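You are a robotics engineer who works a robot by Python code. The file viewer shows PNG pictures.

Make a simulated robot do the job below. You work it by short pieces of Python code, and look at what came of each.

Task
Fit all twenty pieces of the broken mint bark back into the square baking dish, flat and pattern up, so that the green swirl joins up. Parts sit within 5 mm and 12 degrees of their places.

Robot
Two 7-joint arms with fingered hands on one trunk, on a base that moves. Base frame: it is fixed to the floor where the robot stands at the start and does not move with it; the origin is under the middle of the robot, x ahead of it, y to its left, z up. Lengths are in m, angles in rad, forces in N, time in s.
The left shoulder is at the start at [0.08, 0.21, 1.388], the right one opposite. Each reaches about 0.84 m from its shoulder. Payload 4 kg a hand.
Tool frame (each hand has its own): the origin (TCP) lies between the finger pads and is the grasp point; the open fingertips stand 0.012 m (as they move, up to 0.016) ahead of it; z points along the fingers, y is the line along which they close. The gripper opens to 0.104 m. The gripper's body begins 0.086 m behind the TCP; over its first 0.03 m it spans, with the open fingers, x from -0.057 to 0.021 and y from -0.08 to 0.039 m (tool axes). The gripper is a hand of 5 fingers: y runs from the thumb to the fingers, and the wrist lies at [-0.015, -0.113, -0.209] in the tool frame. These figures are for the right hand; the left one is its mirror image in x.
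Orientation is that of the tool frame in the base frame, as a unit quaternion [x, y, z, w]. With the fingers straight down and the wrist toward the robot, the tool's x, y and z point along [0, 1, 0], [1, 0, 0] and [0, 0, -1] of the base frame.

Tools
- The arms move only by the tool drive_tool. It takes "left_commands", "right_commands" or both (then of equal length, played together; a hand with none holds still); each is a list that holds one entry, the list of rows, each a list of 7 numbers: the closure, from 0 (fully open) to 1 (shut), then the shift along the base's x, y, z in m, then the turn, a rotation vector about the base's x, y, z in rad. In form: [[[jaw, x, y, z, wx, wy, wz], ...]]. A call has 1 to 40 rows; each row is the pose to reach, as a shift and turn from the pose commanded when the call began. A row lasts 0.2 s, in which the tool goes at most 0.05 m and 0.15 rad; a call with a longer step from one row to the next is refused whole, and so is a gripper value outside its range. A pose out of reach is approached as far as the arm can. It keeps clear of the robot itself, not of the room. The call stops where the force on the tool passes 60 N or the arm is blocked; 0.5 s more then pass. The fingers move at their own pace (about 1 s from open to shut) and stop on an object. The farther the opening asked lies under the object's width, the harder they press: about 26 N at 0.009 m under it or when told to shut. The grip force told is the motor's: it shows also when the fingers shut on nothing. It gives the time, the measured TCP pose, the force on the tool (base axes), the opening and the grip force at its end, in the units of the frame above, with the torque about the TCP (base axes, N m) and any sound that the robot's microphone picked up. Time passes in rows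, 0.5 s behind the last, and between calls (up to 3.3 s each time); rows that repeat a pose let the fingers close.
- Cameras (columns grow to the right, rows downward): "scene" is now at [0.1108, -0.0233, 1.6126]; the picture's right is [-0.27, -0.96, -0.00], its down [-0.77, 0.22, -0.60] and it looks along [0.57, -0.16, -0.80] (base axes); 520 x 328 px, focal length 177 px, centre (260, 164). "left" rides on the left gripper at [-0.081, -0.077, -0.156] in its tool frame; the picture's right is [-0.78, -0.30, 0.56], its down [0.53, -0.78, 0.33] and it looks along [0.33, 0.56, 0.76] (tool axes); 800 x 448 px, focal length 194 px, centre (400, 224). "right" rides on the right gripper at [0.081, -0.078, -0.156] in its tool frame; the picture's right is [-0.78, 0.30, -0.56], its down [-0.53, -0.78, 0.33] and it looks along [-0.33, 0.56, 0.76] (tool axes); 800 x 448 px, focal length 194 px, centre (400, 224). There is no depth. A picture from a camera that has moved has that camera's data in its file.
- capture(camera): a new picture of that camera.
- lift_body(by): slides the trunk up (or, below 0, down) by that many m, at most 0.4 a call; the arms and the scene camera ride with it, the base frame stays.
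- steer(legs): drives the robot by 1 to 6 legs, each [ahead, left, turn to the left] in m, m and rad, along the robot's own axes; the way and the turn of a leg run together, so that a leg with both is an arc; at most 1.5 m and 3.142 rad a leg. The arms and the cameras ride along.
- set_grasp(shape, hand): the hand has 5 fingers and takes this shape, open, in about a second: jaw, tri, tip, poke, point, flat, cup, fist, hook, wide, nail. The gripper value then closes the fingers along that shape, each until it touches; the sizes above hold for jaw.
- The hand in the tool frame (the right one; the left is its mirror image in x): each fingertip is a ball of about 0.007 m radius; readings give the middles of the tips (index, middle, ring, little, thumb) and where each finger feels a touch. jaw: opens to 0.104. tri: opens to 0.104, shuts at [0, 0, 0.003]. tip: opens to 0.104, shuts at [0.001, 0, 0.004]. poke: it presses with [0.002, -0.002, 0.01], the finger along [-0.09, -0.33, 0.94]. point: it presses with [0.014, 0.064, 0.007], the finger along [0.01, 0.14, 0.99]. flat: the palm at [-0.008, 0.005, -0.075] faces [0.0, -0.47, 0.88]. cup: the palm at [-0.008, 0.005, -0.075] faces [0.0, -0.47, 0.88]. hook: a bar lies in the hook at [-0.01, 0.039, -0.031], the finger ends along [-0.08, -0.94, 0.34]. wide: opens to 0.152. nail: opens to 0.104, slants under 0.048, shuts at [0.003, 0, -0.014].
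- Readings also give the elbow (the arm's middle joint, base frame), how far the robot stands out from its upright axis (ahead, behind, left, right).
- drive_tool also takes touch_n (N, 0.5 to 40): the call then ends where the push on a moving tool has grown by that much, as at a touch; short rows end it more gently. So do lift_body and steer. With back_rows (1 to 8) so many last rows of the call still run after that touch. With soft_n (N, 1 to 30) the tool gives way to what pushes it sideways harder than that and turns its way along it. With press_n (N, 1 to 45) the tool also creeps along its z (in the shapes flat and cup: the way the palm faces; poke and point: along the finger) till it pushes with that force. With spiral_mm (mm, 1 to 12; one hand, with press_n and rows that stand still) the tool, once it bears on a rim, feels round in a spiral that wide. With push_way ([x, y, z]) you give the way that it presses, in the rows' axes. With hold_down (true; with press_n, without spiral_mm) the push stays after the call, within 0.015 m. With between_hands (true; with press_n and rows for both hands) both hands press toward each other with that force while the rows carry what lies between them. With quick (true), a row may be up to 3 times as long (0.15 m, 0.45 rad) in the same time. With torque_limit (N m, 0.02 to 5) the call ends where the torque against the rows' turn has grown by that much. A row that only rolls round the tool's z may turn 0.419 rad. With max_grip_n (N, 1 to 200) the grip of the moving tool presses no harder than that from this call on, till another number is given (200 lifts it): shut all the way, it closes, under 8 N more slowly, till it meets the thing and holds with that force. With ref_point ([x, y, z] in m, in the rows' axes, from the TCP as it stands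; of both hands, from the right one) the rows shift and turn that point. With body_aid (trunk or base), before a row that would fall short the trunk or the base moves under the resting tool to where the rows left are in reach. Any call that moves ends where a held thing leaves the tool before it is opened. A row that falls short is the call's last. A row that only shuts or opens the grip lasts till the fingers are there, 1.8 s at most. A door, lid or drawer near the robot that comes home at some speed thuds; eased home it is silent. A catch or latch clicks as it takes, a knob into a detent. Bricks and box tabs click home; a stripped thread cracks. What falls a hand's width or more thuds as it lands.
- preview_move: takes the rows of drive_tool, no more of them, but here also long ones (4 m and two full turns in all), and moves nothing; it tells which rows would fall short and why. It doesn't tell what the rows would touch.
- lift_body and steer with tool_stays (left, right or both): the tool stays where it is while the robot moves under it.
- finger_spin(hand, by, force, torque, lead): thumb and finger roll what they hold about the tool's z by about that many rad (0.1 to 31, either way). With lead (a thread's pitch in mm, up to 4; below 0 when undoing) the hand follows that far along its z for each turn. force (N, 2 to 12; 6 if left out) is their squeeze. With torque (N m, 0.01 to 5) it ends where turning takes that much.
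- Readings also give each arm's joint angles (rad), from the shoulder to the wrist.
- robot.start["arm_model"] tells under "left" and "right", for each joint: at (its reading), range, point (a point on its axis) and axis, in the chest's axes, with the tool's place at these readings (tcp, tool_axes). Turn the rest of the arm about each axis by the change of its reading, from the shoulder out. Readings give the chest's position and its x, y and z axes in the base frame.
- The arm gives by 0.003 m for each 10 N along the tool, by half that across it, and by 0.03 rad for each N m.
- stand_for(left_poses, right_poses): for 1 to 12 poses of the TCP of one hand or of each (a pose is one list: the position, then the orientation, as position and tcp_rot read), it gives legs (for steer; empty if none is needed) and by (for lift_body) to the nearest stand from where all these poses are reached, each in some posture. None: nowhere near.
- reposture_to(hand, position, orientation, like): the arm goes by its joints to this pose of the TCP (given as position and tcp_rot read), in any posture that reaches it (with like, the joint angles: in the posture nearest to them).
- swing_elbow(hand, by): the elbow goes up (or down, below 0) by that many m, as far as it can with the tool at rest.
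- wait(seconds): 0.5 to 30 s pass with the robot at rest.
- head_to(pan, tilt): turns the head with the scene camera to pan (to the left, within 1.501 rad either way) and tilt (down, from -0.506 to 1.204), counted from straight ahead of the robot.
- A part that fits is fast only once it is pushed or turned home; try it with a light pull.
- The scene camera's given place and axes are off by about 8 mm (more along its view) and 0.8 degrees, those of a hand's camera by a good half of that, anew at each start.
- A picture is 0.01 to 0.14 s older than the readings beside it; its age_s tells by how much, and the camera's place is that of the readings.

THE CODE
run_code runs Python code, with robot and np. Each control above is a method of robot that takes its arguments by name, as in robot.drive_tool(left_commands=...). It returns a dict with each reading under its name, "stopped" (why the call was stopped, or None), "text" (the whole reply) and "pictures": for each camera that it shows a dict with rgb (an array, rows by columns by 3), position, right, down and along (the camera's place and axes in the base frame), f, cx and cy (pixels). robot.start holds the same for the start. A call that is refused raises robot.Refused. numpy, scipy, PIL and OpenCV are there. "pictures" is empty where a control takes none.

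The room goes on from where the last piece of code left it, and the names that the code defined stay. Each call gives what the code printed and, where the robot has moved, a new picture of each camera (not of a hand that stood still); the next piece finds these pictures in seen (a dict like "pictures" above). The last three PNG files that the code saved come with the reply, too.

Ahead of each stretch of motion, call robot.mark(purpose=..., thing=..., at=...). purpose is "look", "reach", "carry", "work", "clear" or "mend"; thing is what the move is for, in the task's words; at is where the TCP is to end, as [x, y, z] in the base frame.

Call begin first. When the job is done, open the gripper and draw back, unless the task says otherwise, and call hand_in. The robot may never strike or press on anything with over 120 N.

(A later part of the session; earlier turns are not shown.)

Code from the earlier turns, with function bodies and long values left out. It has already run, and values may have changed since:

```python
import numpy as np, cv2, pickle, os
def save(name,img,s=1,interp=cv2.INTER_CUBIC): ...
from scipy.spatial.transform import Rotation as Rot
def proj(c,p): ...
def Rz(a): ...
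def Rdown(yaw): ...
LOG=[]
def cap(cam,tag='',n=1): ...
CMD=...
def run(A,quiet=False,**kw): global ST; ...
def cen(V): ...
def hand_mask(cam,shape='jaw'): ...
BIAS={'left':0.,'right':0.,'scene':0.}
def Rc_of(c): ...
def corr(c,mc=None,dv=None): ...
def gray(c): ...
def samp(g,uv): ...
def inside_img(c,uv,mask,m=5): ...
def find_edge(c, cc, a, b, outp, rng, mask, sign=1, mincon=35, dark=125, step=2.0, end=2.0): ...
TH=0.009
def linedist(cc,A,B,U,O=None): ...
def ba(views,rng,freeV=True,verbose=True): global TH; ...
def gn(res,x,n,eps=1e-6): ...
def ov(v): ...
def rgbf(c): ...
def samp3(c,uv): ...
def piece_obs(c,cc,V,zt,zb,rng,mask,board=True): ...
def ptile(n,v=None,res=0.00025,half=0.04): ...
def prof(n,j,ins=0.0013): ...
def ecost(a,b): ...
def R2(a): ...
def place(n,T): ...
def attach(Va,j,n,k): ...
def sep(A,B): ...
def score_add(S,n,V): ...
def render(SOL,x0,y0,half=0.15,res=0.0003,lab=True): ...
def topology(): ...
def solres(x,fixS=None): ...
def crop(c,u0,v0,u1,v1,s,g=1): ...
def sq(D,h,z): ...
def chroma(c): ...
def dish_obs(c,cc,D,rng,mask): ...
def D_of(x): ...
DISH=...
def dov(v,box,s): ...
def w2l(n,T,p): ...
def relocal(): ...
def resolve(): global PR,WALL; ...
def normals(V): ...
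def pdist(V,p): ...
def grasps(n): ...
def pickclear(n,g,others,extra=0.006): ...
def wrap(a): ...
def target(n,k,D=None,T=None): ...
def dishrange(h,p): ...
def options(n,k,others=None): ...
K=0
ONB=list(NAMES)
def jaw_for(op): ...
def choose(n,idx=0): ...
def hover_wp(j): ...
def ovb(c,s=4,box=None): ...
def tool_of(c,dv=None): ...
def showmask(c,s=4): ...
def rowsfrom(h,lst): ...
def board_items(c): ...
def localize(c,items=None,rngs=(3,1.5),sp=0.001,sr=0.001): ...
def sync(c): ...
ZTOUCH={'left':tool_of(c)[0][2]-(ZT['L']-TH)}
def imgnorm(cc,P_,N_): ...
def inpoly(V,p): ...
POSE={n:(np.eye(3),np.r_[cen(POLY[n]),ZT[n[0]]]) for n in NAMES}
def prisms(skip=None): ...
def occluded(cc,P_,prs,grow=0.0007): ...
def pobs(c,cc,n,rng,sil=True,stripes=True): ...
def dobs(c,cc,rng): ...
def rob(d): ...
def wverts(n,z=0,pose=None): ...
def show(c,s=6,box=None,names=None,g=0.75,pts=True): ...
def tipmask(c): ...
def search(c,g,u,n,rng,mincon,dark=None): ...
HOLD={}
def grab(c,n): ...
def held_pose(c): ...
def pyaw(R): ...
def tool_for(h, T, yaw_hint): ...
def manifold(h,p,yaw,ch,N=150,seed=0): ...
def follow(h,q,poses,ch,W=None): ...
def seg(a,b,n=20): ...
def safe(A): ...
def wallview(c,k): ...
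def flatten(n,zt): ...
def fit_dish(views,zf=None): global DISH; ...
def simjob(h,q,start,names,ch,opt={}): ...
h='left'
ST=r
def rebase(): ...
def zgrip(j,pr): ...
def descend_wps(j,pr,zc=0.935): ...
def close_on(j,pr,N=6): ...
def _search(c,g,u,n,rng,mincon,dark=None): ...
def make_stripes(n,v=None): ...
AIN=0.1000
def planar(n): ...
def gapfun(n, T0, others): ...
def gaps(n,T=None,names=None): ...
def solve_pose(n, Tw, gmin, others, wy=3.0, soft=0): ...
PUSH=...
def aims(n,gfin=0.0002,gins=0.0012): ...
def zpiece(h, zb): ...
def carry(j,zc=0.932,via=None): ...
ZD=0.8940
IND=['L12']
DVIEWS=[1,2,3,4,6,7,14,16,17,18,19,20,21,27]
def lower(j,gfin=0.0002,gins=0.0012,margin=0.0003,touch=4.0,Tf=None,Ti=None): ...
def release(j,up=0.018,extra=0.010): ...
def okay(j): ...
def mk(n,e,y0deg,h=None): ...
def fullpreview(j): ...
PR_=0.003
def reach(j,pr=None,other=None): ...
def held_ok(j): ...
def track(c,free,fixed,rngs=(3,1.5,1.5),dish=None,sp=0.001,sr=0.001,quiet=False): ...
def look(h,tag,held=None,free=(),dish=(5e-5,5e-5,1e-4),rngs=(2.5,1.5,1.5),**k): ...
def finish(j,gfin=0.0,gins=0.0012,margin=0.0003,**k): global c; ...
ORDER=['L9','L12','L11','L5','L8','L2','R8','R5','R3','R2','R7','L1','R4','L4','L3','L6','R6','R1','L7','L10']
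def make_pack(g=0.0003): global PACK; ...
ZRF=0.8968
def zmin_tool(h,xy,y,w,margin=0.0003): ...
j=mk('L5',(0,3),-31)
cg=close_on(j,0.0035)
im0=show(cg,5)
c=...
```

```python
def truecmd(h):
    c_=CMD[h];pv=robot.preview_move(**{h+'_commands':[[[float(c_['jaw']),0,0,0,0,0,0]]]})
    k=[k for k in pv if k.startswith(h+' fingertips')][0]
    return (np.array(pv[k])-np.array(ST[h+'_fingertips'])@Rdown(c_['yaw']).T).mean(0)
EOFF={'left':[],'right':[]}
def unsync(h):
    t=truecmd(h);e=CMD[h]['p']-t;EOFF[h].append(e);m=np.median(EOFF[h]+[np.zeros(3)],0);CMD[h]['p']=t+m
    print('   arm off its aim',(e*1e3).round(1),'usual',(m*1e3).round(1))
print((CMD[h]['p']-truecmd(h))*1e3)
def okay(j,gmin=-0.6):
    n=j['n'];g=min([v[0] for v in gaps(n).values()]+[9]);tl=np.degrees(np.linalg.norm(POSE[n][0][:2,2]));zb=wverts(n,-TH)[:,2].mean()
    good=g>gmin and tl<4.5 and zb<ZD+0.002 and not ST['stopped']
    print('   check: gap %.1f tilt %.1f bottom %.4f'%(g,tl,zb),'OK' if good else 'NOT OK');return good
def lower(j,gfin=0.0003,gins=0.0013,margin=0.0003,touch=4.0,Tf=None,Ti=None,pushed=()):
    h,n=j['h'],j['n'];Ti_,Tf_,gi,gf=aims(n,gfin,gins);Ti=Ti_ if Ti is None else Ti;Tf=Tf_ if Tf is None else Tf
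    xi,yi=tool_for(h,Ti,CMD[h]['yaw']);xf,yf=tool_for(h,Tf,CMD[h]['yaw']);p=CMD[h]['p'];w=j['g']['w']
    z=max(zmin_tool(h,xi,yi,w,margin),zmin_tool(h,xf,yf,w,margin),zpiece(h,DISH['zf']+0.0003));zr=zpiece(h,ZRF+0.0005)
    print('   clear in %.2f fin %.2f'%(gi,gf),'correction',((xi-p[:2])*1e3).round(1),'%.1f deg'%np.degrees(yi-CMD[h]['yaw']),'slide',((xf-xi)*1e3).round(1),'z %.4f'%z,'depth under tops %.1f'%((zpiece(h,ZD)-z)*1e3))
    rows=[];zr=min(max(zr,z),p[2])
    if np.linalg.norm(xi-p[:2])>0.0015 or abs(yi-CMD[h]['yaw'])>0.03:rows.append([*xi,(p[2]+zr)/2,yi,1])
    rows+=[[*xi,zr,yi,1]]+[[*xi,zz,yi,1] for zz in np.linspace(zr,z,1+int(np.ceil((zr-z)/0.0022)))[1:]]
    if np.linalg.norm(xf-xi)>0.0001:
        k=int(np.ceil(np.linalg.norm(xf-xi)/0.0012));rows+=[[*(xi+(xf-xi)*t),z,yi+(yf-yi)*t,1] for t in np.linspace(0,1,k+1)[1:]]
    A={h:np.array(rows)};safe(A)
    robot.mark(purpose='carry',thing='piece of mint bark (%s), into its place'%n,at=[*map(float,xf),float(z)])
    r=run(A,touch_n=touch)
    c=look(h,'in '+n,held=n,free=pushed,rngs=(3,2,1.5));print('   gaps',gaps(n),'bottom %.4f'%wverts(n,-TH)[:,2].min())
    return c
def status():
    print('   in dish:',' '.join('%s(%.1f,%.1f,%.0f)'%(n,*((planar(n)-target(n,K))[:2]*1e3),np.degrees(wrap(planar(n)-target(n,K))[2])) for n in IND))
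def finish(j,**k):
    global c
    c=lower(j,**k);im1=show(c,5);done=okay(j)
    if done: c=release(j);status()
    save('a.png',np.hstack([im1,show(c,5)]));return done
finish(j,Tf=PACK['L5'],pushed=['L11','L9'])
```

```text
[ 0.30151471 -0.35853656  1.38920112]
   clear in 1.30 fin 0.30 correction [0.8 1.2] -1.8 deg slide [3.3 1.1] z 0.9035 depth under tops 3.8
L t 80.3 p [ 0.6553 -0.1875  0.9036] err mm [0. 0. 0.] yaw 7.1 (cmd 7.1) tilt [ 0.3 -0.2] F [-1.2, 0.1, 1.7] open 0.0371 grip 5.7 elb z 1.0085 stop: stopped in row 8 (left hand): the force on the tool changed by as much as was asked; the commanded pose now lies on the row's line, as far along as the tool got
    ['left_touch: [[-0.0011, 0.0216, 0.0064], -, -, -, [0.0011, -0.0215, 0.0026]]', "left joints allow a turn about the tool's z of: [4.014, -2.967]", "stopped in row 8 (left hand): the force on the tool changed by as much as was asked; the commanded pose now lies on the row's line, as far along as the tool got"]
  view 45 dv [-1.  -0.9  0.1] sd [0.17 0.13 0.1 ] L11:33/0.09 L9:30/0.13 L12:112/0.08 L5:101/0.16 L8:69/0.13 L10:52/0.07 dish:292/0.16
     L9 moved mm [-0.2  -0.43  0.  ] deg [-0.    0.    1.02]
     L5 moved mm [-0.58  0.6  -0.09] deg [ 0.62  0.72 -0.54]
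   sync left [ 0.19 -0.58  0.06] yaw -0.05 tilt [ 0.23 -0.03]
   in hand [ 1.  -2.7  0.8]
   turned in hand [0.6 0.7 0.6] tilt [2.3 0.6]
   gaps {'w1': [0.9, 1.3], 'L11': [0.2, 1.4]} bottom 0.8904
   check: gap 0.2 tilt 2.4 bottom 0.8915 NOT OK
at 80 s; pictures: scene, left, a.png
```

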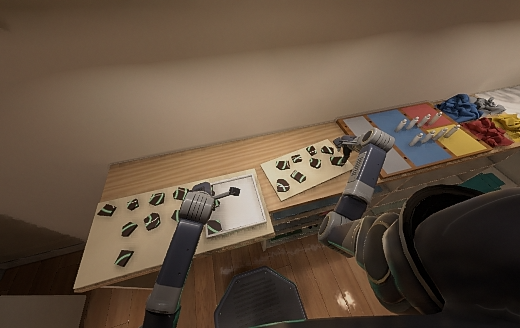

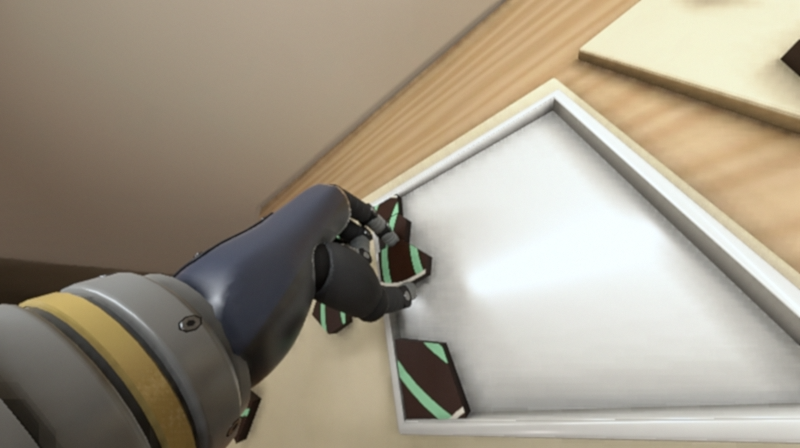

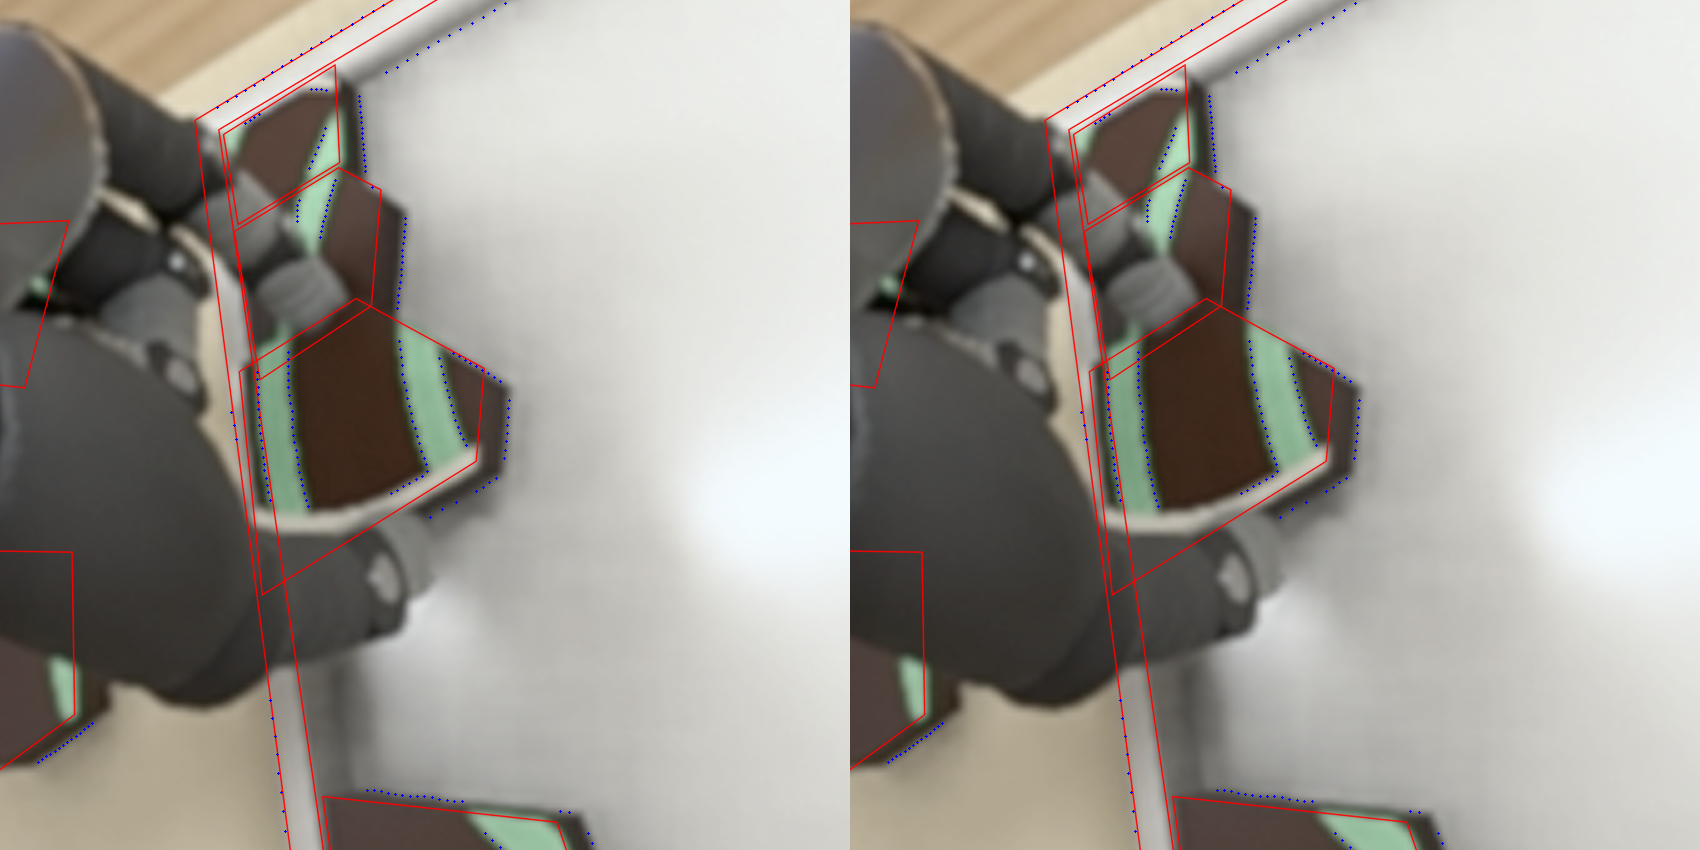

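```python
ZRF=0.8957;ZG={'left':0.0013,'right':0.0013}
_zmin=zmin_tool
def zmin_tool(h,xy,y,w,margin=0.0003): return _zmin(h,xy,y,w,margin+ZG[h])
def nudge(j,Tf,dz=0.0,pushed=(),purpose='carry',touch=4.0):
    h,n=j['h'],j['n'];xf,yf=tool_for(h,Tf,CMD[h]['yaw']);p=CMD[h]['p'];y=CMD[h]['yaw'];z=p[2]+dz
    k=max(1,int(np.ceil(np.linalg.norm(xf-p[:2])/0.0012)));print('   nudge',((xf-p[:2])*1e3).round(1),'%.1f deg'%np.degrees(yf-y))
    rows=([[p[0],p[1],z,y,1]] if dz>0 else [])+[[*(p[:2]+(xf-p[:2])*t),z,y+(yf-y)*t,1] for t in np.linspace(0,1,k+1)[1:]]
    A={h:np.array(rows)};safe(A);robot.mark(purpose=purpose,thing='piece of mint bark (%s), into its place'%n,at=[*map(float,xf),float(z)])
    run(A,touch_n=touch);c=look(h,'in '+n,held=n,free=pushed,rngs=(3,2,1.5));print('   gaps',gaps(n),'bottom %.4f'%wverts(n,-TH)[:,2].min());return c
c=nudge(j,PACK['L5'],dz=0.0014,pushed=['L11','L9']);im1=show(c,5);status()
if okay(j): c=release(j);status()
save('a.png',np.hstack([im1,show(c,5)]))
```

```text
nudge [2.2 0.9] 0.4 deg
L t 81.2 p [ 0.6562 -0.1857  0.9035] err mm [-1.5  1.5 -1.6] yaw 7.5 (cmd 7.5) tilt [ 0.2 -0.2] F [-0.9, -0.6, 1.7] open 0.038 grip 6.2 elb z 1.0101 stop: None
    ['left_touch: [[-0.0011, 0.0215, 0.0066], -, -, -, [0.0004, -0.0211, 0.0038]]', "left joints allow a turn about the tool's z of: [4.189, -2.967]"]
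  view 46 dv [-1.1  0.3  0.6] sd [0.18 0.14 0.1 ] L11:35/0.06 L9:31/0.18 L12:112/0.09 L5:98/0.15 L8:69/0.10 L10:56/0.07 dish:265/0.16
     L11 moved mm [0.82 0.35 0.  ] deg [-0.    0.   -0.63]
     L5 moved mm [ 0.21 -0.46 -0.01] deg [-0.26  0.58  1.25]
   sync left [-0.83  0.38 -1.32] yaw -0.25 tilt [ 0.19 -0.04]
   in hand [ 0.5 -2.6  0.8]
   turned in hand [ 0.6 -0.2 -1.2] tilt [2.9 1. ]
   gaps {'w1': [-0.1, 0.7], 'L11': [0.1, 0.2]} bottom 0.8901
   in dish: L9(-0.5,-0.1,1) L12(0.1,-0.3,-0) L11(0.3,0.7,1)
   check: gap -0.1 tilt 3.1 bottom 0.8916 OK
L t 83.1 p [ 0.6565 -0.1871  0.9221] err mm [-0.4 -0.3  0.4] yaw 7.5 (cmd 7.3) tilt [ 0.2 -0.2] F [-0.3, -0.2, -0.2] open 0.0541 grip 0.3 elb z 1.0071 stop: None
    ["left joints allow a turn about the tool's z of: [4.189, -2.967]"]
  view 47 dv [-0.9  0.   0.1] sd [0.14 0.11 0.07] L5:118/0.16 L9:24/0.20 L12:112/0.10 L11:72/0.12 L7:35/0.14 L8:44/0.09 L10:120/0.06 R3:35/0.05 dish:331/0.12
     L5 moved mm [ 0.33 -0.74 -0.  ] deg [-0.    0.   -0.73]
     L11 moved mm [0.29 0.5  0.  ] deg [ 0.    0.   -0.36]
   sync left [-0.15  0.14  0.34] yaw 0.29 tilt [ 0.16 -0.03]
   gaps {'w1': [0.8, 1.0], 'L11': [0.1, 0.4]} off nominal [ 1.8 -0.5] 0.3 deg
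   in dish: L9(-0.5,0.2,1) L12(0.1,-0.1,-0) L11(0.6,1.3,1) L5(1.8,-0.5,0)
at 83 s; pictures: scene, left, a.png
```

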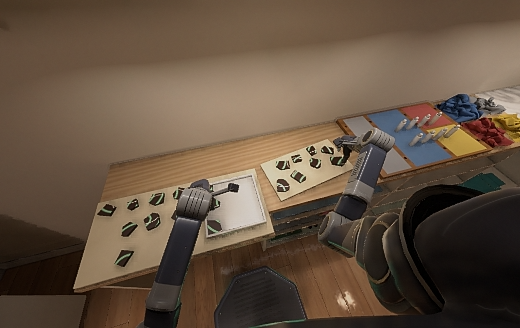

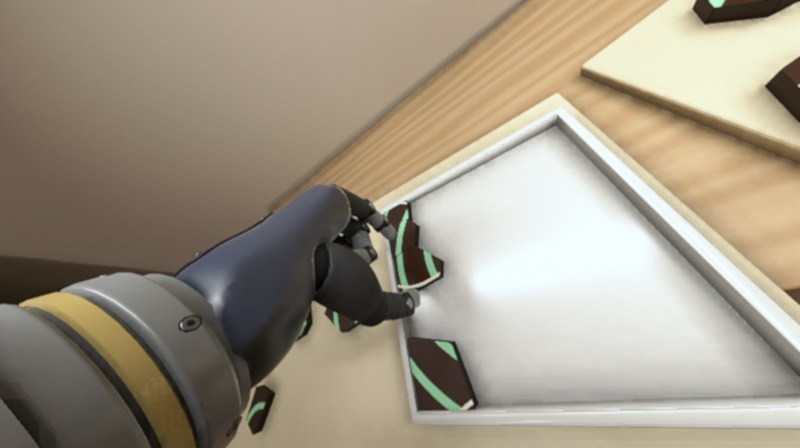

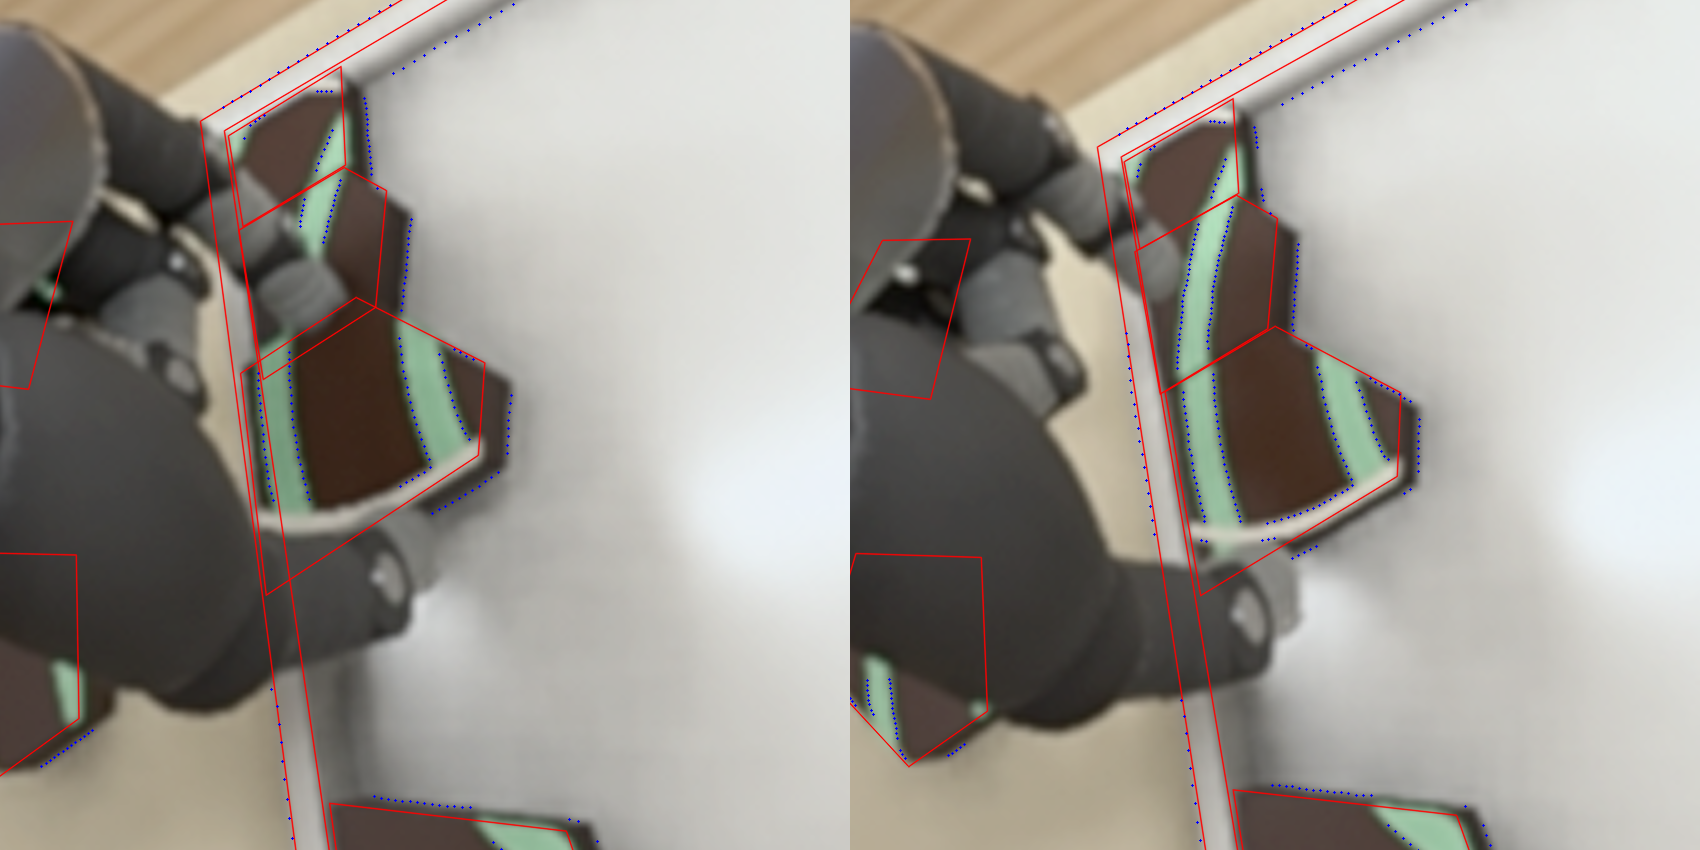

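```python
def unpen(n):
    T=planar(n);V=place(n,T);d=np.zeros(2)
    for k in range(4):
        nn=R2(DISH['yaw']+k*np.pi/2)[:,0];pen=((V-DISH['c'])@nn).max()-AIN-0.0002
        if pen>0:d-=nn*pen
    POSE[n]=(POSE[n][0],POSE[n][1]+np.r_[d,0])
ELOG=[]
def look(h,tag,held=None,free=(),n=4,rngs=(2.5,1.5,1.5),hs=(0.0007,0.0007,0.0004,0.03,0.03,0.02),fs=0.00012,near=(),quiet=False):
    c=cap(h,tag,n);c['mask']=tipmask(c)
    if held:POSE[held]=held_pose(c)
    track(c,{},ONB+[m for m in IND if m not in free],rngs=(3,),dish=[1e-5,1e-5,1e-5],quiet=True)
    fr={m:[0.0015,0.0015,1e-5,1e-4,1e-4,0.04] for m in free}
    for m in IND:
        s=0.0004 if m in near else fs
        if m not in fr:fr[m]=[s,s,1e-5,1e-4,1e-4,s/0.03]
    if held:POSE[held]=held_pose(c);fr[held]=list(hs)
    track(c,fr,ONB,rngs=rngs,dish=[1e-5,1e-5,1e-5],quiet=quiet);sync(c)
    for m in IND:unpen(m)
    e=CMD[h]['p']-truecmd(h);ELOG.append((h,tag,e));print('   off its aim',(e*1e3).round(1))
    if held:
        H0=HOLD[h];grab(c,held);print('   turned in hand',np.degrees(Rot.from_matrix(HOLD[h][1]@H0[1].T).as_rotvec()).round(1),'tilt',np.degrees(POSE[held][0][:2,2]).round(1))
    return c
def nbrs(n): return [m for m in IND if m!=n and sep(place(n,target(n,K)),place(m,target(m,K)))<0.004]
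def release(j,up=0.018,extra=0.010):
    h,n=j['h'],j['n'];p=CMD[h]['p'];y=CMD[h]['yaw'];jw=jaw_for(j['g']['w']+extra)
    robot.mark(purpose='clear',thing='piece of mint bark (%s)'%n,at=[float(p[0]),float(p[1]),float(p[2]+up)])
    r=run({h:np.array([[*p,y,jw],[p[0],p[1],p[2]+up*0.35,y,jw],[p[0],p[1],p[2]+up,y,jw]])})
    flatten(n,ZD);IND.append(n);HOLD.pop(h,None)
    c=look(h,'set '+n,free=[n],rngs=(3,2,1.5),near=nbrs(n));print('   gaps',gaps(n))
    return c
_reach=reach
def reach(j,pr=None,other=None):
    unsync(j['h']);return _reach(j,pr,other)
_carry=carry
def carry(j,**k):
    unsync(j['h']);return _carry(j,**k)
def fetch(j,pr=None):
    global c,cg
    pr=PR_ if pr is None else pr
    assert fullpreview(j)
    reach(j,pr);cg=close_on(j,pr);im0=show(cg,5);c=cg
    good=held_ok(j)
    if good: c=carry(j);good=held_ok(j)
    save('a.png',np.hstack([im0,show(c,5)]));return good
for m in IND:unpen(m)
fit_dish(DVIEWS)
j=mk('L8',(0,3),-29);fetch(j,0.003)
print(aims('L8',0.0003,0.002))
```

```text
{'c': array([ 0.64   , -0.26289]), 'yaw': np.float64(-0.01837), 'a': np.float64(0.09964), 'b': np.float64(0.10663), 'zf': np.float64(0.88292), 'zr': np.float64(0.89527)} {('left', 2): np.float64(0.49), ('left', 3): np.float64(-0.39), ('right', 2): np.float64(0.35), ('right', 3): np.float64(-0.19)} [4.000e-05 4.000e-05 3.900e-04 9.000e-05 8.000e-05 1.200e-04 1.100e-04
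 7.255e-02 6.727e-02 6.158e-02 6.321e-02]
[(1, 225, 0.08), (2, 248, 0.1), (3, 136, 0.08), (4, 207, 0.11), (6, 3, 0.64), (7, 60, 0.16), (14, 112, 0.1), (16, 87, 0.14), (17, 92, 0.16), (18, 206, 0.17), (19, 179, 0.07), (20, 184, 0.07), (21, 311, 0.14), (27, 250, 0.21)]
L8 (0, 3) wedge 24 w 44 yaw -29>-2 clear 25 | every row is in reach | limit j4 0.51 end [-0.5 -0.1 -0.   1.9 -0.3 -1.3  0.6]
   arm off its aim [ 0.3 -0.4  0.3] usual [ 0.2 -0.2  0.1]
L t 85.2 p [ 0.6437 -0.0656  0.8869] err mm [-0.4  0.6  0.7] yaw -29.3 (cmd -29.2) tilt [-0.3 -0. ] F [0.6, 0.6, -0.3] open 0.0549 grip 0.0 elb z 1.0099 stop: None
    ["left joints allow a turn about the tool's z of: [1.222, -4.014]"]
   sync left [0.02 0.6  0.6 ] yaw -0.18 tilt [-0.17  0.11]
   off grasp mm [-0.  -0.6 -0.2]
L t 86.7 p [ 0.6436 -0.0656  0.8868] err mm [-0.5  0.  -0. ] yaw -29.3 (cmd -29.3) tilt [-0.3 -0. ] F [0.6, 0.6, -0.3] open 0.0395 grip 5.3 elb z 1.0101 stop: None
    ['left_mean force: [-0.05, 0.22, -0.09]', 'left_touch: [[-0.0014, 0.0216, 0.0042], -, -, -, [-0.0016, -0.0233, 0.0031]]', 'right_mean force: [-0.06, -0.06, -0.04]', "left joints allow a turn about the tool's z of: [1.222, -4.014]"]
   tips [0.0005, 0.0252, 0.0039] [0.0001, -0.0289, 0.0029]
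  view 49 dv [ 0.1 -0.7 -0.3] sd [0.09 0.1  0.08] L8:119/0.11 L1:25/0.18 L6:114/0.11 L7:166/0.09 L9:22/0.16 L12:102/0.09 L11:64/0.75 L5:148/0.12
     L8 moved mm [-0.95  0.27 -0.  ] deg [ 0.  0. -0.]
   sync left [-0.08 -0.28 -0.41] yaw 0.10 tilt [-0.16  0.12]
   in hand [-2.  -0.6  0.6]
   protrusion 2.8
   hold: opening-width -4.7 OK
   arm off its aim [-0.3  0.5  0.5] usual [0.  0.  0.3]
L t 88.7 p [ 0.6111 -0.1922  0.9104] err mm [-0.5 -0.4 -1. ] yaw -2.3 (cmd -2.0) tilt [0.  0.2] F [0.2, 0.3, -0.4] open 0.0395 grip 6.0 elb z 1.0104 stop: None
    ['left_touch: [[-0.0015, 0.021, 0.0036], -, -, -, [-0.0022, -0.023, 0.0029]]', "left joints allow a turn about the tool's z of: [4.189, -3.316]"]
   elbow [0.2582, -0.0214, 1.0104] [-0.51, -0.099, -0.068, 1.977, -0.332, -1.314, 0.524]
  view 50 dv [-0.7 -1.  -0.1] sd [0.1  0.1  0.06] L9:26/0.11 L12:91/0.08 L11:33/0.26 L5:44/0.07 L8:114/0.12 L10:116/0.09 R1:166/0.16 R3:20/0.19 dish:249/0.15
     L11 moved mm [0.14 0.3  0.  ] deg [-0.   -0.    0.17]
     L8 moved mm [-0.05 -0.03 -0.39] deg [0.47 0.44 0.38]
   sync left [-0.8  -0.74  0.37] yaw -0.25 tilt [0.14 0.35]
   off its aim [-0.3 -1.5  0.6]
   in hand [-2.  -0.6  1. ]
   turned in hand [ 0.5  0.5 -0.4] tilt [ 0.1 -0.8]
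   hold: opening-width -4.7 OK
(array([ 0.61123737, -0.19455499,  0.47460172]), array([ 0.61089504, -0.19287059,  0.47598691]), np.float64(2.0), np.float64(0.3))
at 89 s; pictures: scene, left, a.png
```

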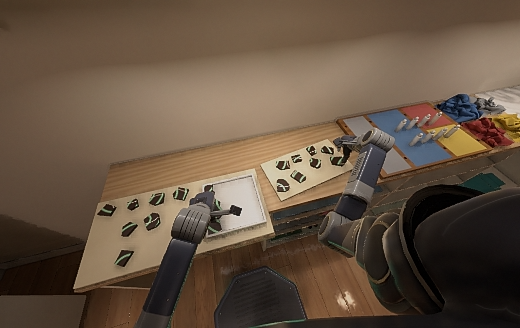

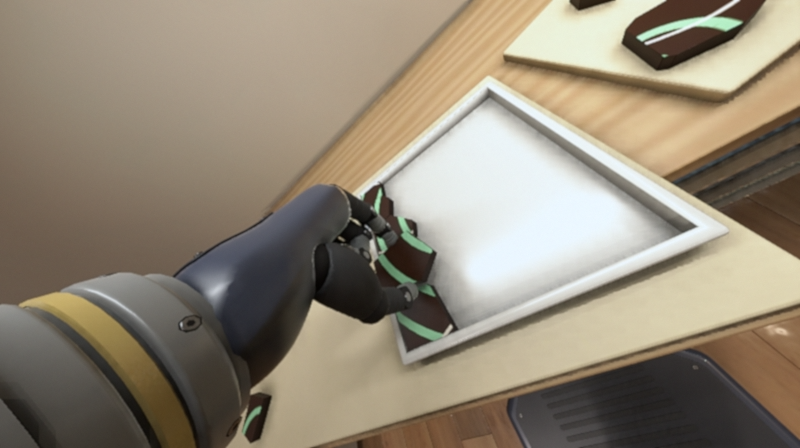

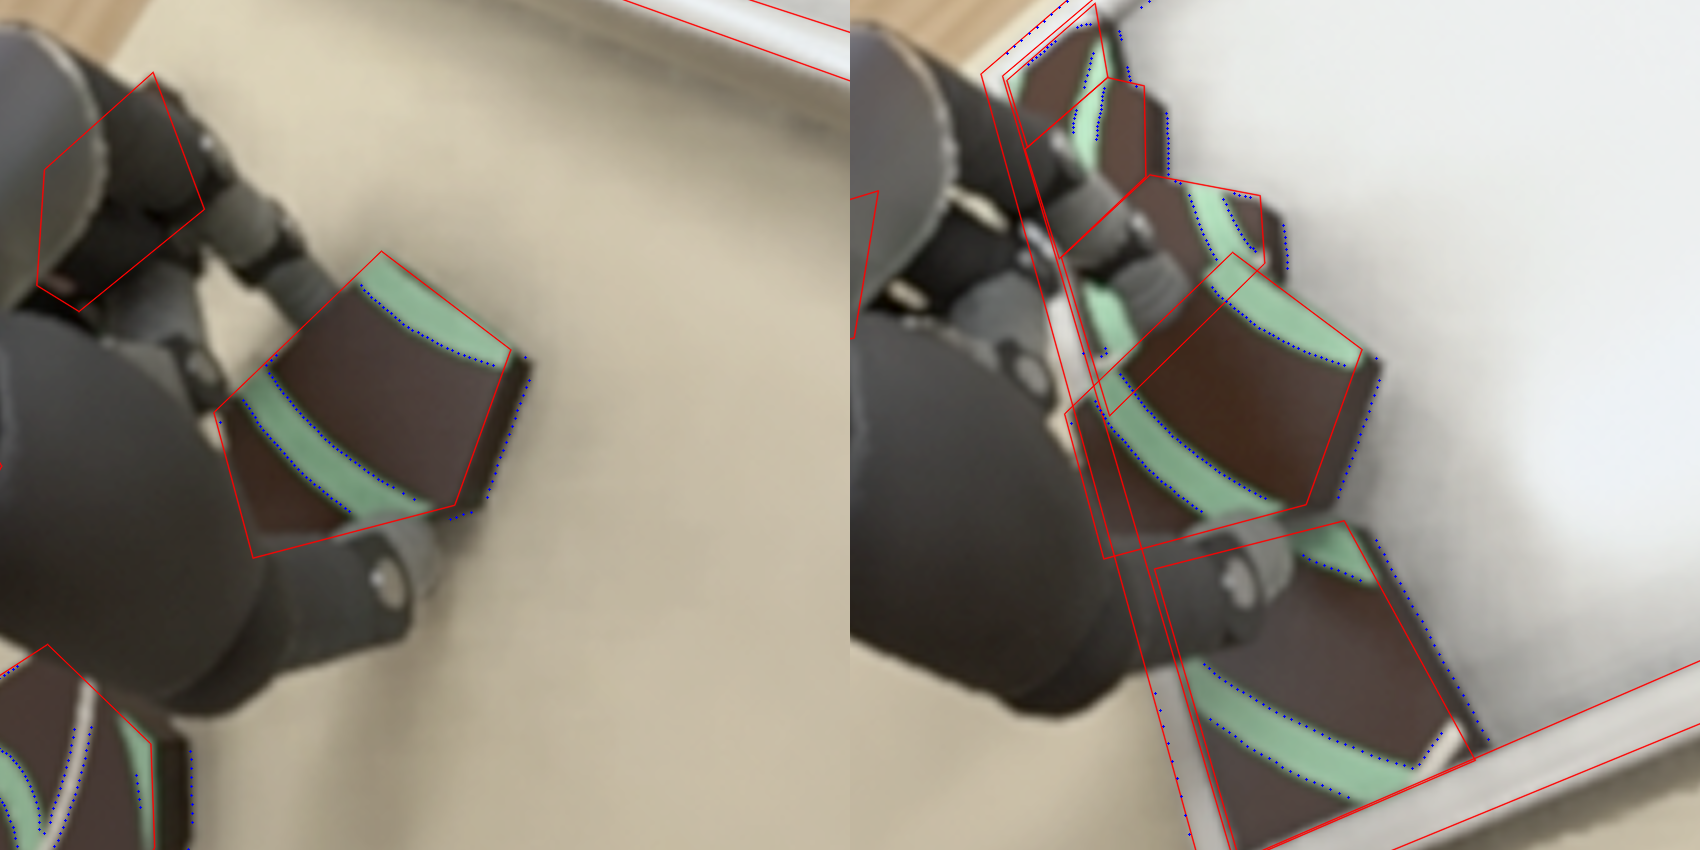

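```python
def multifit(n,views,sig=(0.002,0.002,0.002,0.08,0.08,0.05),apply=False,quiet=False):
    keepP=dict(POSE);P0=POSE[n];x=np.zeros(6);sig=np.array(sig)
    pose=lambda x:(Rot.from_rotvec(x[3:]).as_matrix()@P0[0],P0[1]+x[:3])
    for rng in(2.5,1.5,1.5):
        OB=[]
        for v in views:
            c=LOG[v];POSE.update(c['poses']);POSE[n]=pose(x);cc=corr(c);o=pobs(c,cc,n,rng)
            if o is not None:OB.append((v,cc,o))
        if not OB:POSE.update(keepP);print('   ',n,'not seen');return None
        def parts(x):
            R,t=pose(x);return [((U-proj(cc,Pl@R.T+t))*ni).sum(1)-BIAS[cc['cam']] for v,cc,(Pl,ni,U,kd) in OB]
        r0=np.concatenate(parts(x));Jm=np.array([(np.concatenate(parts(x+1e-6*e))-r0)/1e-6 for e in np.eye(6)]).T;dx=np.zeros(6)
        for s in(2,1,0.6,0.4,0.3,0.3):
            w=1/(1+((r0+Jm@dx)/s)**2)/0.09;H=(Jm*w[:,None]).T@Jm+np.diag(1/sig**2);dx=-np.linalg.solve(H,Jm.T@(w*r0)+x/sig**2)
        x=x+dx
    POSE.update(keepP);R,t=pose(x);sd=np.sqrt(np.diag(np.linalg.inv(H)));T=np.r_[t[:2],pyaw(R)]-target(n,K)
    if not quiet:print('   %-3s off'%n,(T[:2]*1e3).round(1),'%.1f deg'%np.degrees(wrap(T[2])),'top %+.1f'%((t[2]-ZD)*1e3),'tilt',np.degrees(R[:2,2]).round(1),'sd z %.2f tilt %.1f'%(sd[2]*1e3,np.degrees(sd[3:5].max())),[(v,len(d),round(float(np.median(np.abs(d))),2)) for (v,cc,o),d in zip(OB,parts(x))][-5:])
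    if apply:POSE[n]=(R,t)
    return R,t
for m in IND:multifit(m,[47,48,49,50])
multifit('L11',[41,42,43,44]);multifit('L12',[27+8,36,37,38,41,44])
v=LOG[49];uv=proj(corr(v),POSE['L11'][1]).astype(int);print(uv)
save('a.png',show(v,8,(uv[0]-70,max(0,uv[1]-50),uv[0]+70,uv[1]+60),names=IND))
```

```text
L9  off [-0.6 -0. ] 0.7 deg top +0.0 tilt [1.  0.3] sd z 0.24 tilt 1.1 [(47, 28, 0.07), (48, 19, 0.12), (49, 19, 0.08), (50, 23, 0.07)]
   L12 off [-0.3 -0.4] -0.3 deg top -0.1 tilt [-0.2 -0. ] sd z 0.03 tilt 0.1 [(47, 113, 0.08), (48, 103, 0.19), (49, 102, 0.17), (50, 91, 0.09)]
   L11 off [0.9 0.8] -0.1 deg top +0.1 tilt [0.  0.1] sd z 0.07 tilt 0.6 [(47, 72, 0.1), (48, 77, 0.11), (49, 77, 0.1), (50, 32, 0.1)]
   L5  off [ 1.2 -0.8] 0.3 deg top +0.1 tilt [ 0.3 -0.2] sd z 0.04 tilt 0.2 [(47, 134, 0.22), (48, 149, 0.16), (49, 150, 0.12), (50, 42, 0.12)]
   L11 off [-0.9 -0. ] 1.0 deg top +0.4 tilt [0.1 1.1] sd z 0.19 tilt 0.8 [(41, 86, 0.1), (44, 44, 0.12)]
   L12 off [-0.2 -0.2] -0.2 deg top -0.1 tilt [ 0.  -0.2] sd z 0.02 tilt 0.1 [(36, 100, 0.11), (37, 99, 0.13), (38, 104, 0.09), (41, 93, 0.08), (44, 113, 0.09)]
[420 144]
at 89 s; pictures: a.png
```

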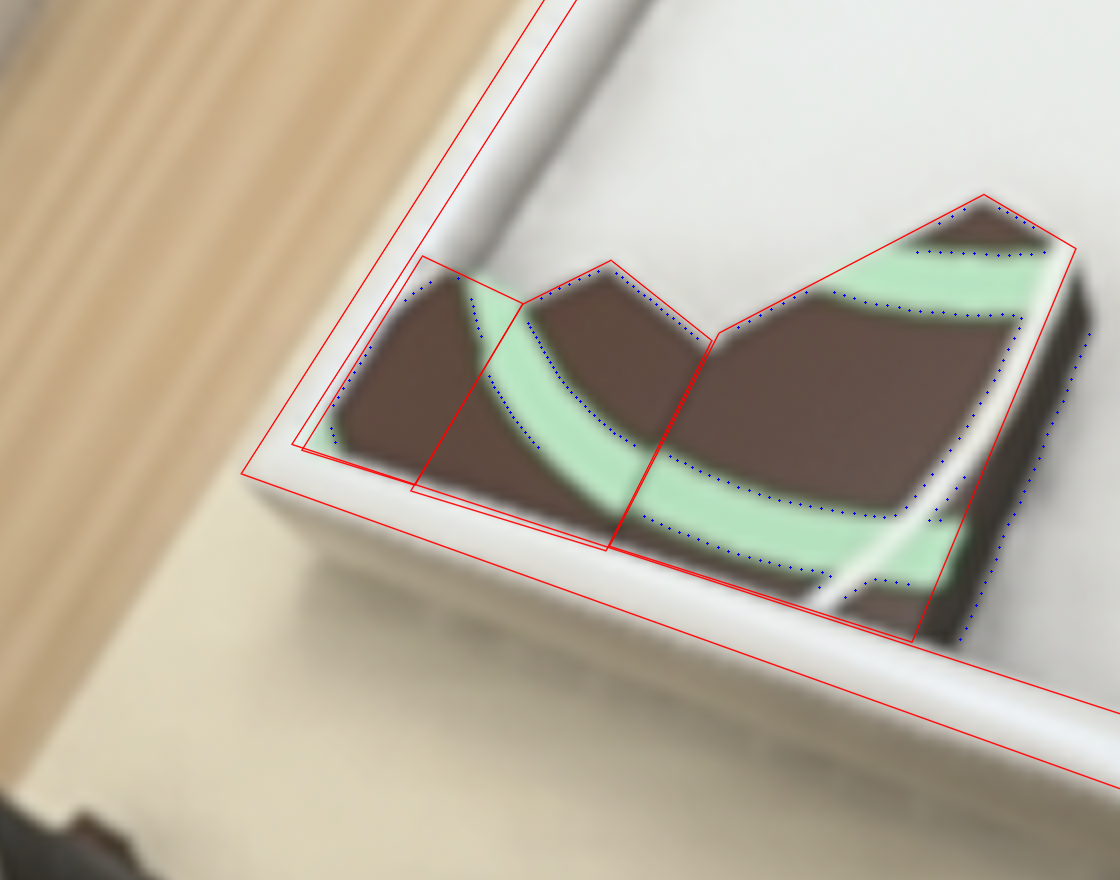

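```python
PL=(0.002,0.002,1e-5,1e-4,1e-4,0.05)
for m in IND:multifit(m,[48,49,50],sig=PL,apply=True,quiet=True)
def unpen(n):
    T=planar(n);V=place(n,T);d=np.zeros(2)
    for k in range(4):
        nn=R2(DISH['yaw']+k*np.pi/2)[:,0];pen=((V-DISH['c'])@nn).max()-AIN-0.0005
        if pen>0:d-=nn*pen
    POSE[n]=(POSE[n][0],POSE[n][1]+np.r_[d,0])
c=look(h,'over L8',held='L8')
finish(j,gfin=0.0001,gins=0.0016)
```

```text
view 51 dv [-0.8 -1.  -0.1] sd [0.1  0.09 0.06] L9:27/0.06 L12:91/0.09 L11:32/0.06 L5:43/0.11 L8:114/0.11 L10:116/0.10 R1:166/0.16 R3:20/0.14 dish:249/0.12
     L8 moved mm [ 0.07  0.1  -0.27] deg [0.25 0.47 0.16]
   sync left [-0.04  0.06  0.03] yaw -0.00 tilt [0.16 0.35]
   off its aim [-0.4 -1.4  0.7]
   in hand [-1.9 -0.6  1.2]
   turned in hand [ 0.5  0.2 -0.2] tilt [ 0.6 -1. ]
   clear in 1.60 fin 0.10 correction [0.8 0.2] -0.3 deg slide [0.  1.5] z 0.9048 depth under tops 2.4
L t 90.2 p [ 0.6128 -0.1892  0.9055] err mm [1.3 1.6 0.7] yaw -2.3 (cmd -2.5) tilt [0.  0.2] F [0.5, 0.0, 0.6] open 0.0395 grip 5.9 elb z 1.0109 stop: None
    ['left_touch: [[-0.0005, 0.0208, 0.0042], -, -, -, [-0.0023, -0.0231, 0.0036]]', "left joints allow a turn about the tool's z of: [4.189, -1.222]"]
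  view 52 dv [-0.5 -1.4 -0.5] sd [0.12 0.09 0.07] L9:31/0.17 L12:92/0.09 L11:28/0.07 L5:48/0.12 L8:115/0.11 L10:113/0.07 R1:132/0.17 dish:249/0.13
     L8 moved mm [ 0.05  0.06 -0.21] deg [0.38 0.49 0.1 ]
   sync left [ 1.04  0.19 -0.68] yaw 0.14 tilt [0.09 0.23]
   off its aim [ 0.9 -0.6  0. ]
   in hand [-1.8 -0.5  1.4]
   turned in hand [ 0.5  0.4 -0.1] tilt [ 1.1 -1.3]
   gaps {'w1': [-0.2, -0.1], 'L12': [2.2, 2.4], 'L5': [1.1, 1.4]} bottom 0.8903
   check: gap -0.2 tilt 1.7 bottom 0.8913 OK
L t 92.0 p [ 0.6119 -0.1895  0.9216] err mm [-0.7  1.1 -0.5] yaw -2.4 (cmd -2.3) tilt [0.  0.2] F [-0.2, -0.7, 0.3] open 0.0543 grip 0.0 elb z 1.0102 stop: None
    ["left joints allow a turn about the tool's z of: [1.92, -1.047]"]
  view 53 dv [ 0.1 -1.4 -1.1] sd [0.1  0.12 0.07] L8:116/0.13 L9:27/0.14 L12:84/0.10 L11:39/0.10 L5:97/0.09 L7:26/0.22 L10:134/0.07 R1:194/0.16 R3:32/0.11 dish:264/0.12
     L8 moved mm [-0.13 -0.43 -0.  ] deg [ 0.   -0.    1.46]
   sync left [ 0.04  1.42 -0.41] yaw -0.02 tilt [0.2  0.19]
   off its aim [ 0.9  0.8 -0.4]
   gaps {'w1': [-0.2, 0.8], 'L12': [1.6, 2.9], 'L5': [1.3, 2.0]}
   in dish: L9(-0.8,0.0,1) L12(-0.3,-0.3,-0) L11(1.0,0.9,0) L5(1.6,-0.5,1) L8(1.0,0.1,2)
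at 92 s; pictures: scene, left, a.png
```

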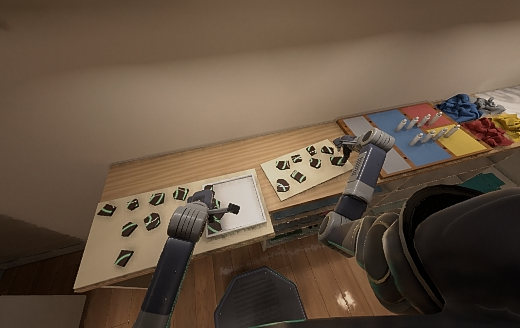

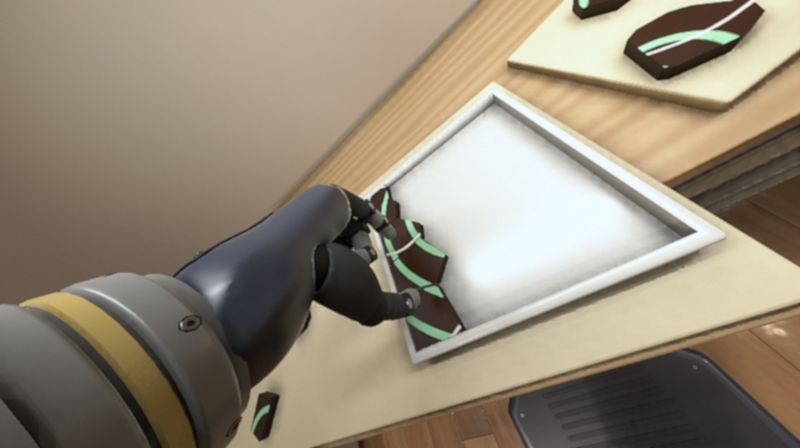

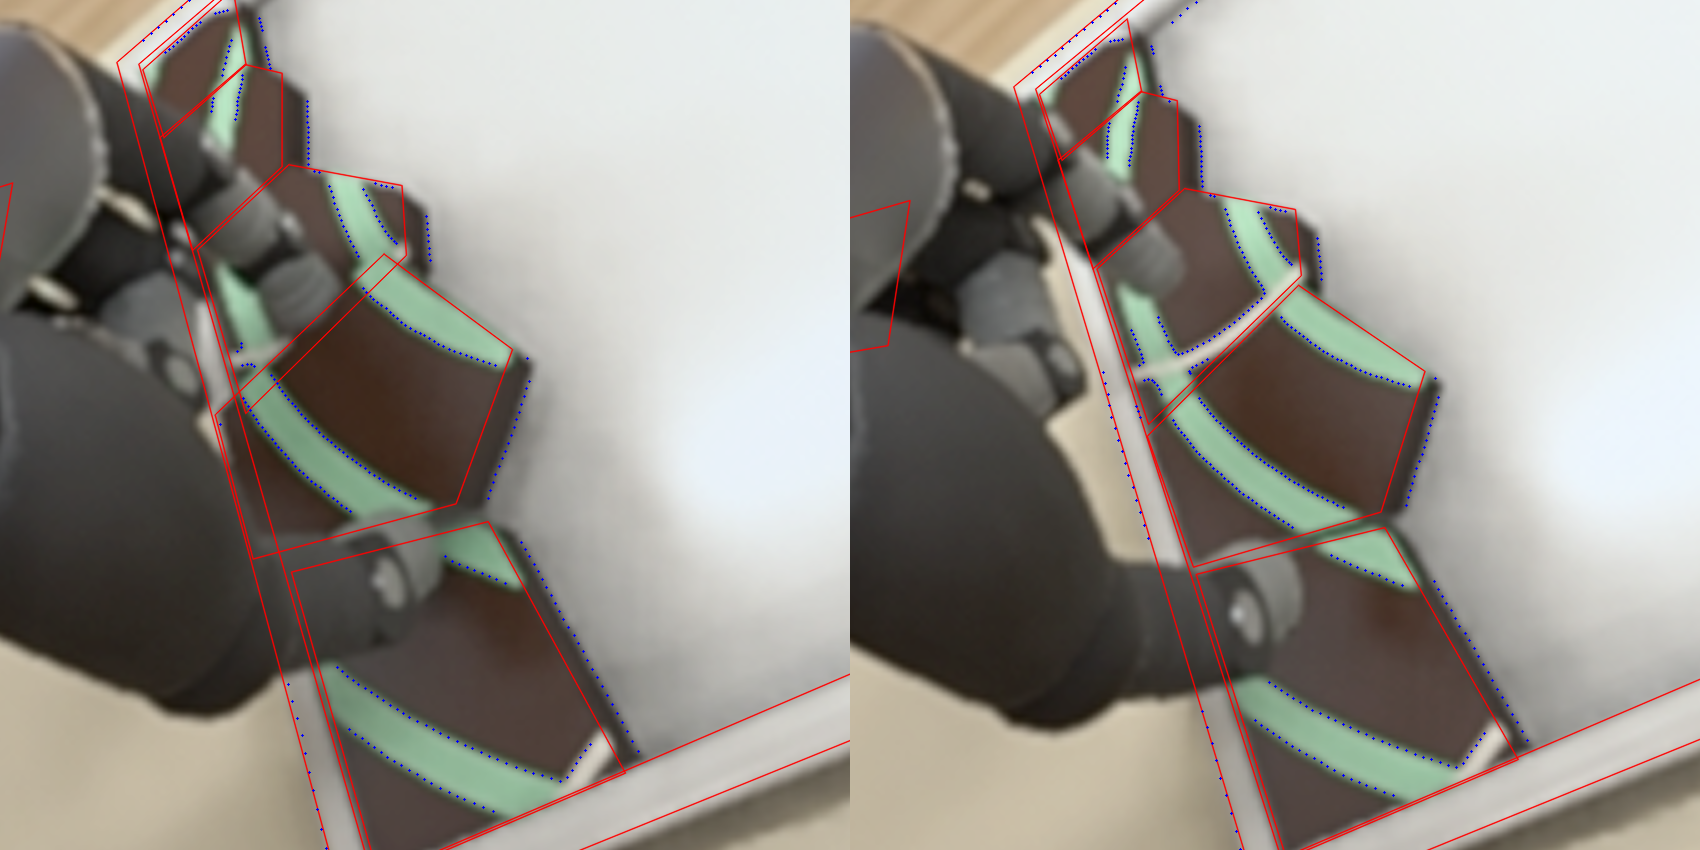

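```python
HOLD0={}
_close_on=close_on
def close_on(j,pr,N=6):
    c=_close_on(j,pr,N);HOLD0[j['h']]=HOLD[j['h']];return c
_look2=look
def look(h,tag,held=None,**k):
    if held and h in HOLD0 and HOLD0[h][0]==held:
        n,R0_,t0=HOLD0[h];n,R1,t1=HOLD[h];a=Rot.from_matrix(R1@R0_.T).as_rotvec()
        HOLD[h]=(n,Rot.from_rotvec([0,0,a[2]]).as_matrix()@R0_,np.r_[t1[:2],t0[2]+0.0002])
        k.setdefault('hs',(0.0007,0.0007,0.0003,0.02,0.02,0.02))
    return _look2(h,tag,held=held,**k)
def halfsync(h):
    t=truecmd(h);e=CMD[h]['p']-t;m=np.median([x[2] for x in ELOG if x[0]==h]+EOFF[h]+[np.zeros(3)],0);CMD[h]['p']=t+0.6*e+0.4*m
_lower=lower
def lower(j,**k):
    halfsync(j['h']);return _lower(j,**k)
j=mk('L2',(0,3),-79);print(j['g']['marg']);fetch(j,0.003)
```

```text
0.01058311758793411
L2 (0, 3) wedge 7 w 34 yaw -79>-96 clear 28 | every row is in reach | limit j6 0.07 end [-0.3  0.6  0.2  1.1  0.5 -1.7 -1.5]
   arm off its aim [ 0.9  0.8 -0.4] usual [0.2 0.2 0.1]
L t 95.7 p [0.743  0.1116 0.8865] err mm [0.8 0.6 0.3] yaw -78.5 (cmd -78.6) tilt [-0.   0.1] F [0.1, -0.7, -0.9] open 0.0466 grip 0.1 elb z 1.0955 stop: None
    ["left joints allow a turn about the tool's z of: [0.524, -4.363]"]
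   sync left [ 1.54  0.39 -0.18] yaw 0.13 tilt [0.15 0.02]
   off grasp mm [-1.5 -0.4  0.6]
L t 97.0 p [0.7412 0.1102 0.8868] err mm [-1.  -0.8  0.2] yaw -78.5 (cmd -78.5) tilt [-0.   0.1] F [0.1, -0.4, 0.6] open 0.0318 grip 6.5 elb z 1.0925 stop: None
    ['left_touch: [[-0.0009, 0.0153, 0.0041], -, -, -, [-0.0009, -0.0182, 0.0038]]', "left joints allow a turn about the tool's z of: [0.698, -4.363]"]
   tips [-0.0006, 0.0215, 0.0039] [-0.0004, -0.0243, 0.0032]
  view 55 dv [ 0.9  0.1 -0.2] sd [0.06 0.02 0.03] L2:80/0.09 L1:152/0.08 L3:193/0.12 L4:191/0.09 L6:115/0.11 L7:197/0.07 L10:149/0.08 R1:23/0.05 R2:18/0.06 R3:134/0.23 R4:36/0.43 R5:21/0.28 R6:14/0.04 L9:29/0.18 L11:54/0.12 L5:64/0.19 L8:94/0.09
   sync left [ 0.36 -0.64  0.15] yaw -0.02 tilt [0.15 0.02]
   in hand [-0.7 -0.7  0.9]
   protrusion 3.1
   hold: opening-width -2.5 OK
   arm off its aim [ 1.5 -0.1 -0.3] usual [0.3 0.  0. ]
L t 101.0 p [ 0.7228 -0.2174  0.9108] err mm [ 0.  -0.2 -0.9] yaw -95.7 (cmd -95.8) tilt [0.  0.1] F [-0.5, 0.2, -1.0] open 0.0312 grip 5.9 elb z 1.0532 stop: None
    ['left_touch: [[-0.0009, 0.0155, 0.0041], -, -, -, [-0.0015, -0.0184, 0.0041]]', "left joints allow a turn about the tool's z of: [1.745, -4.189]"]
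   elbow [0.455, -0.091, 1.0532] [-0.264, 0.616, 0.222, 1.134, 0.525, -1.731, -1.504]
  view 56 dv [ 0.5  0.6 -0. ] sd [0.13 0.06 0.06] L9:16/0.26 L12:85/0.15 L11:73/0.11 L5:118/0.11 L8:114/0.09 L2:80/0.08 L4:67/0.19 R1:182/0.12 R2:141/0.10 R3:152/0.12 R4:108/0.20 R5:81/0.24 R6:98/0.10 R7:68/0.09 R8:118/0.09 dish:229/0.16
     L2 moved mm [-0.6  -0.18  0.09] deg [-0.48  0.45  0.79]
   sync left [ 1.13  0.09 -1.43] yaw 0.02 tilt [-0.1   0.08]
   off its aim [ 2.  -0.  -0.7]
   in hand [-1.3 -0.5  1.1]
   turned in hand [-0.5 -0.4 -0.8] tilt [0.7 0.4]
   hold: opening-width -3.1 OK
at 101 s; pictures: scene, left, a.png
```

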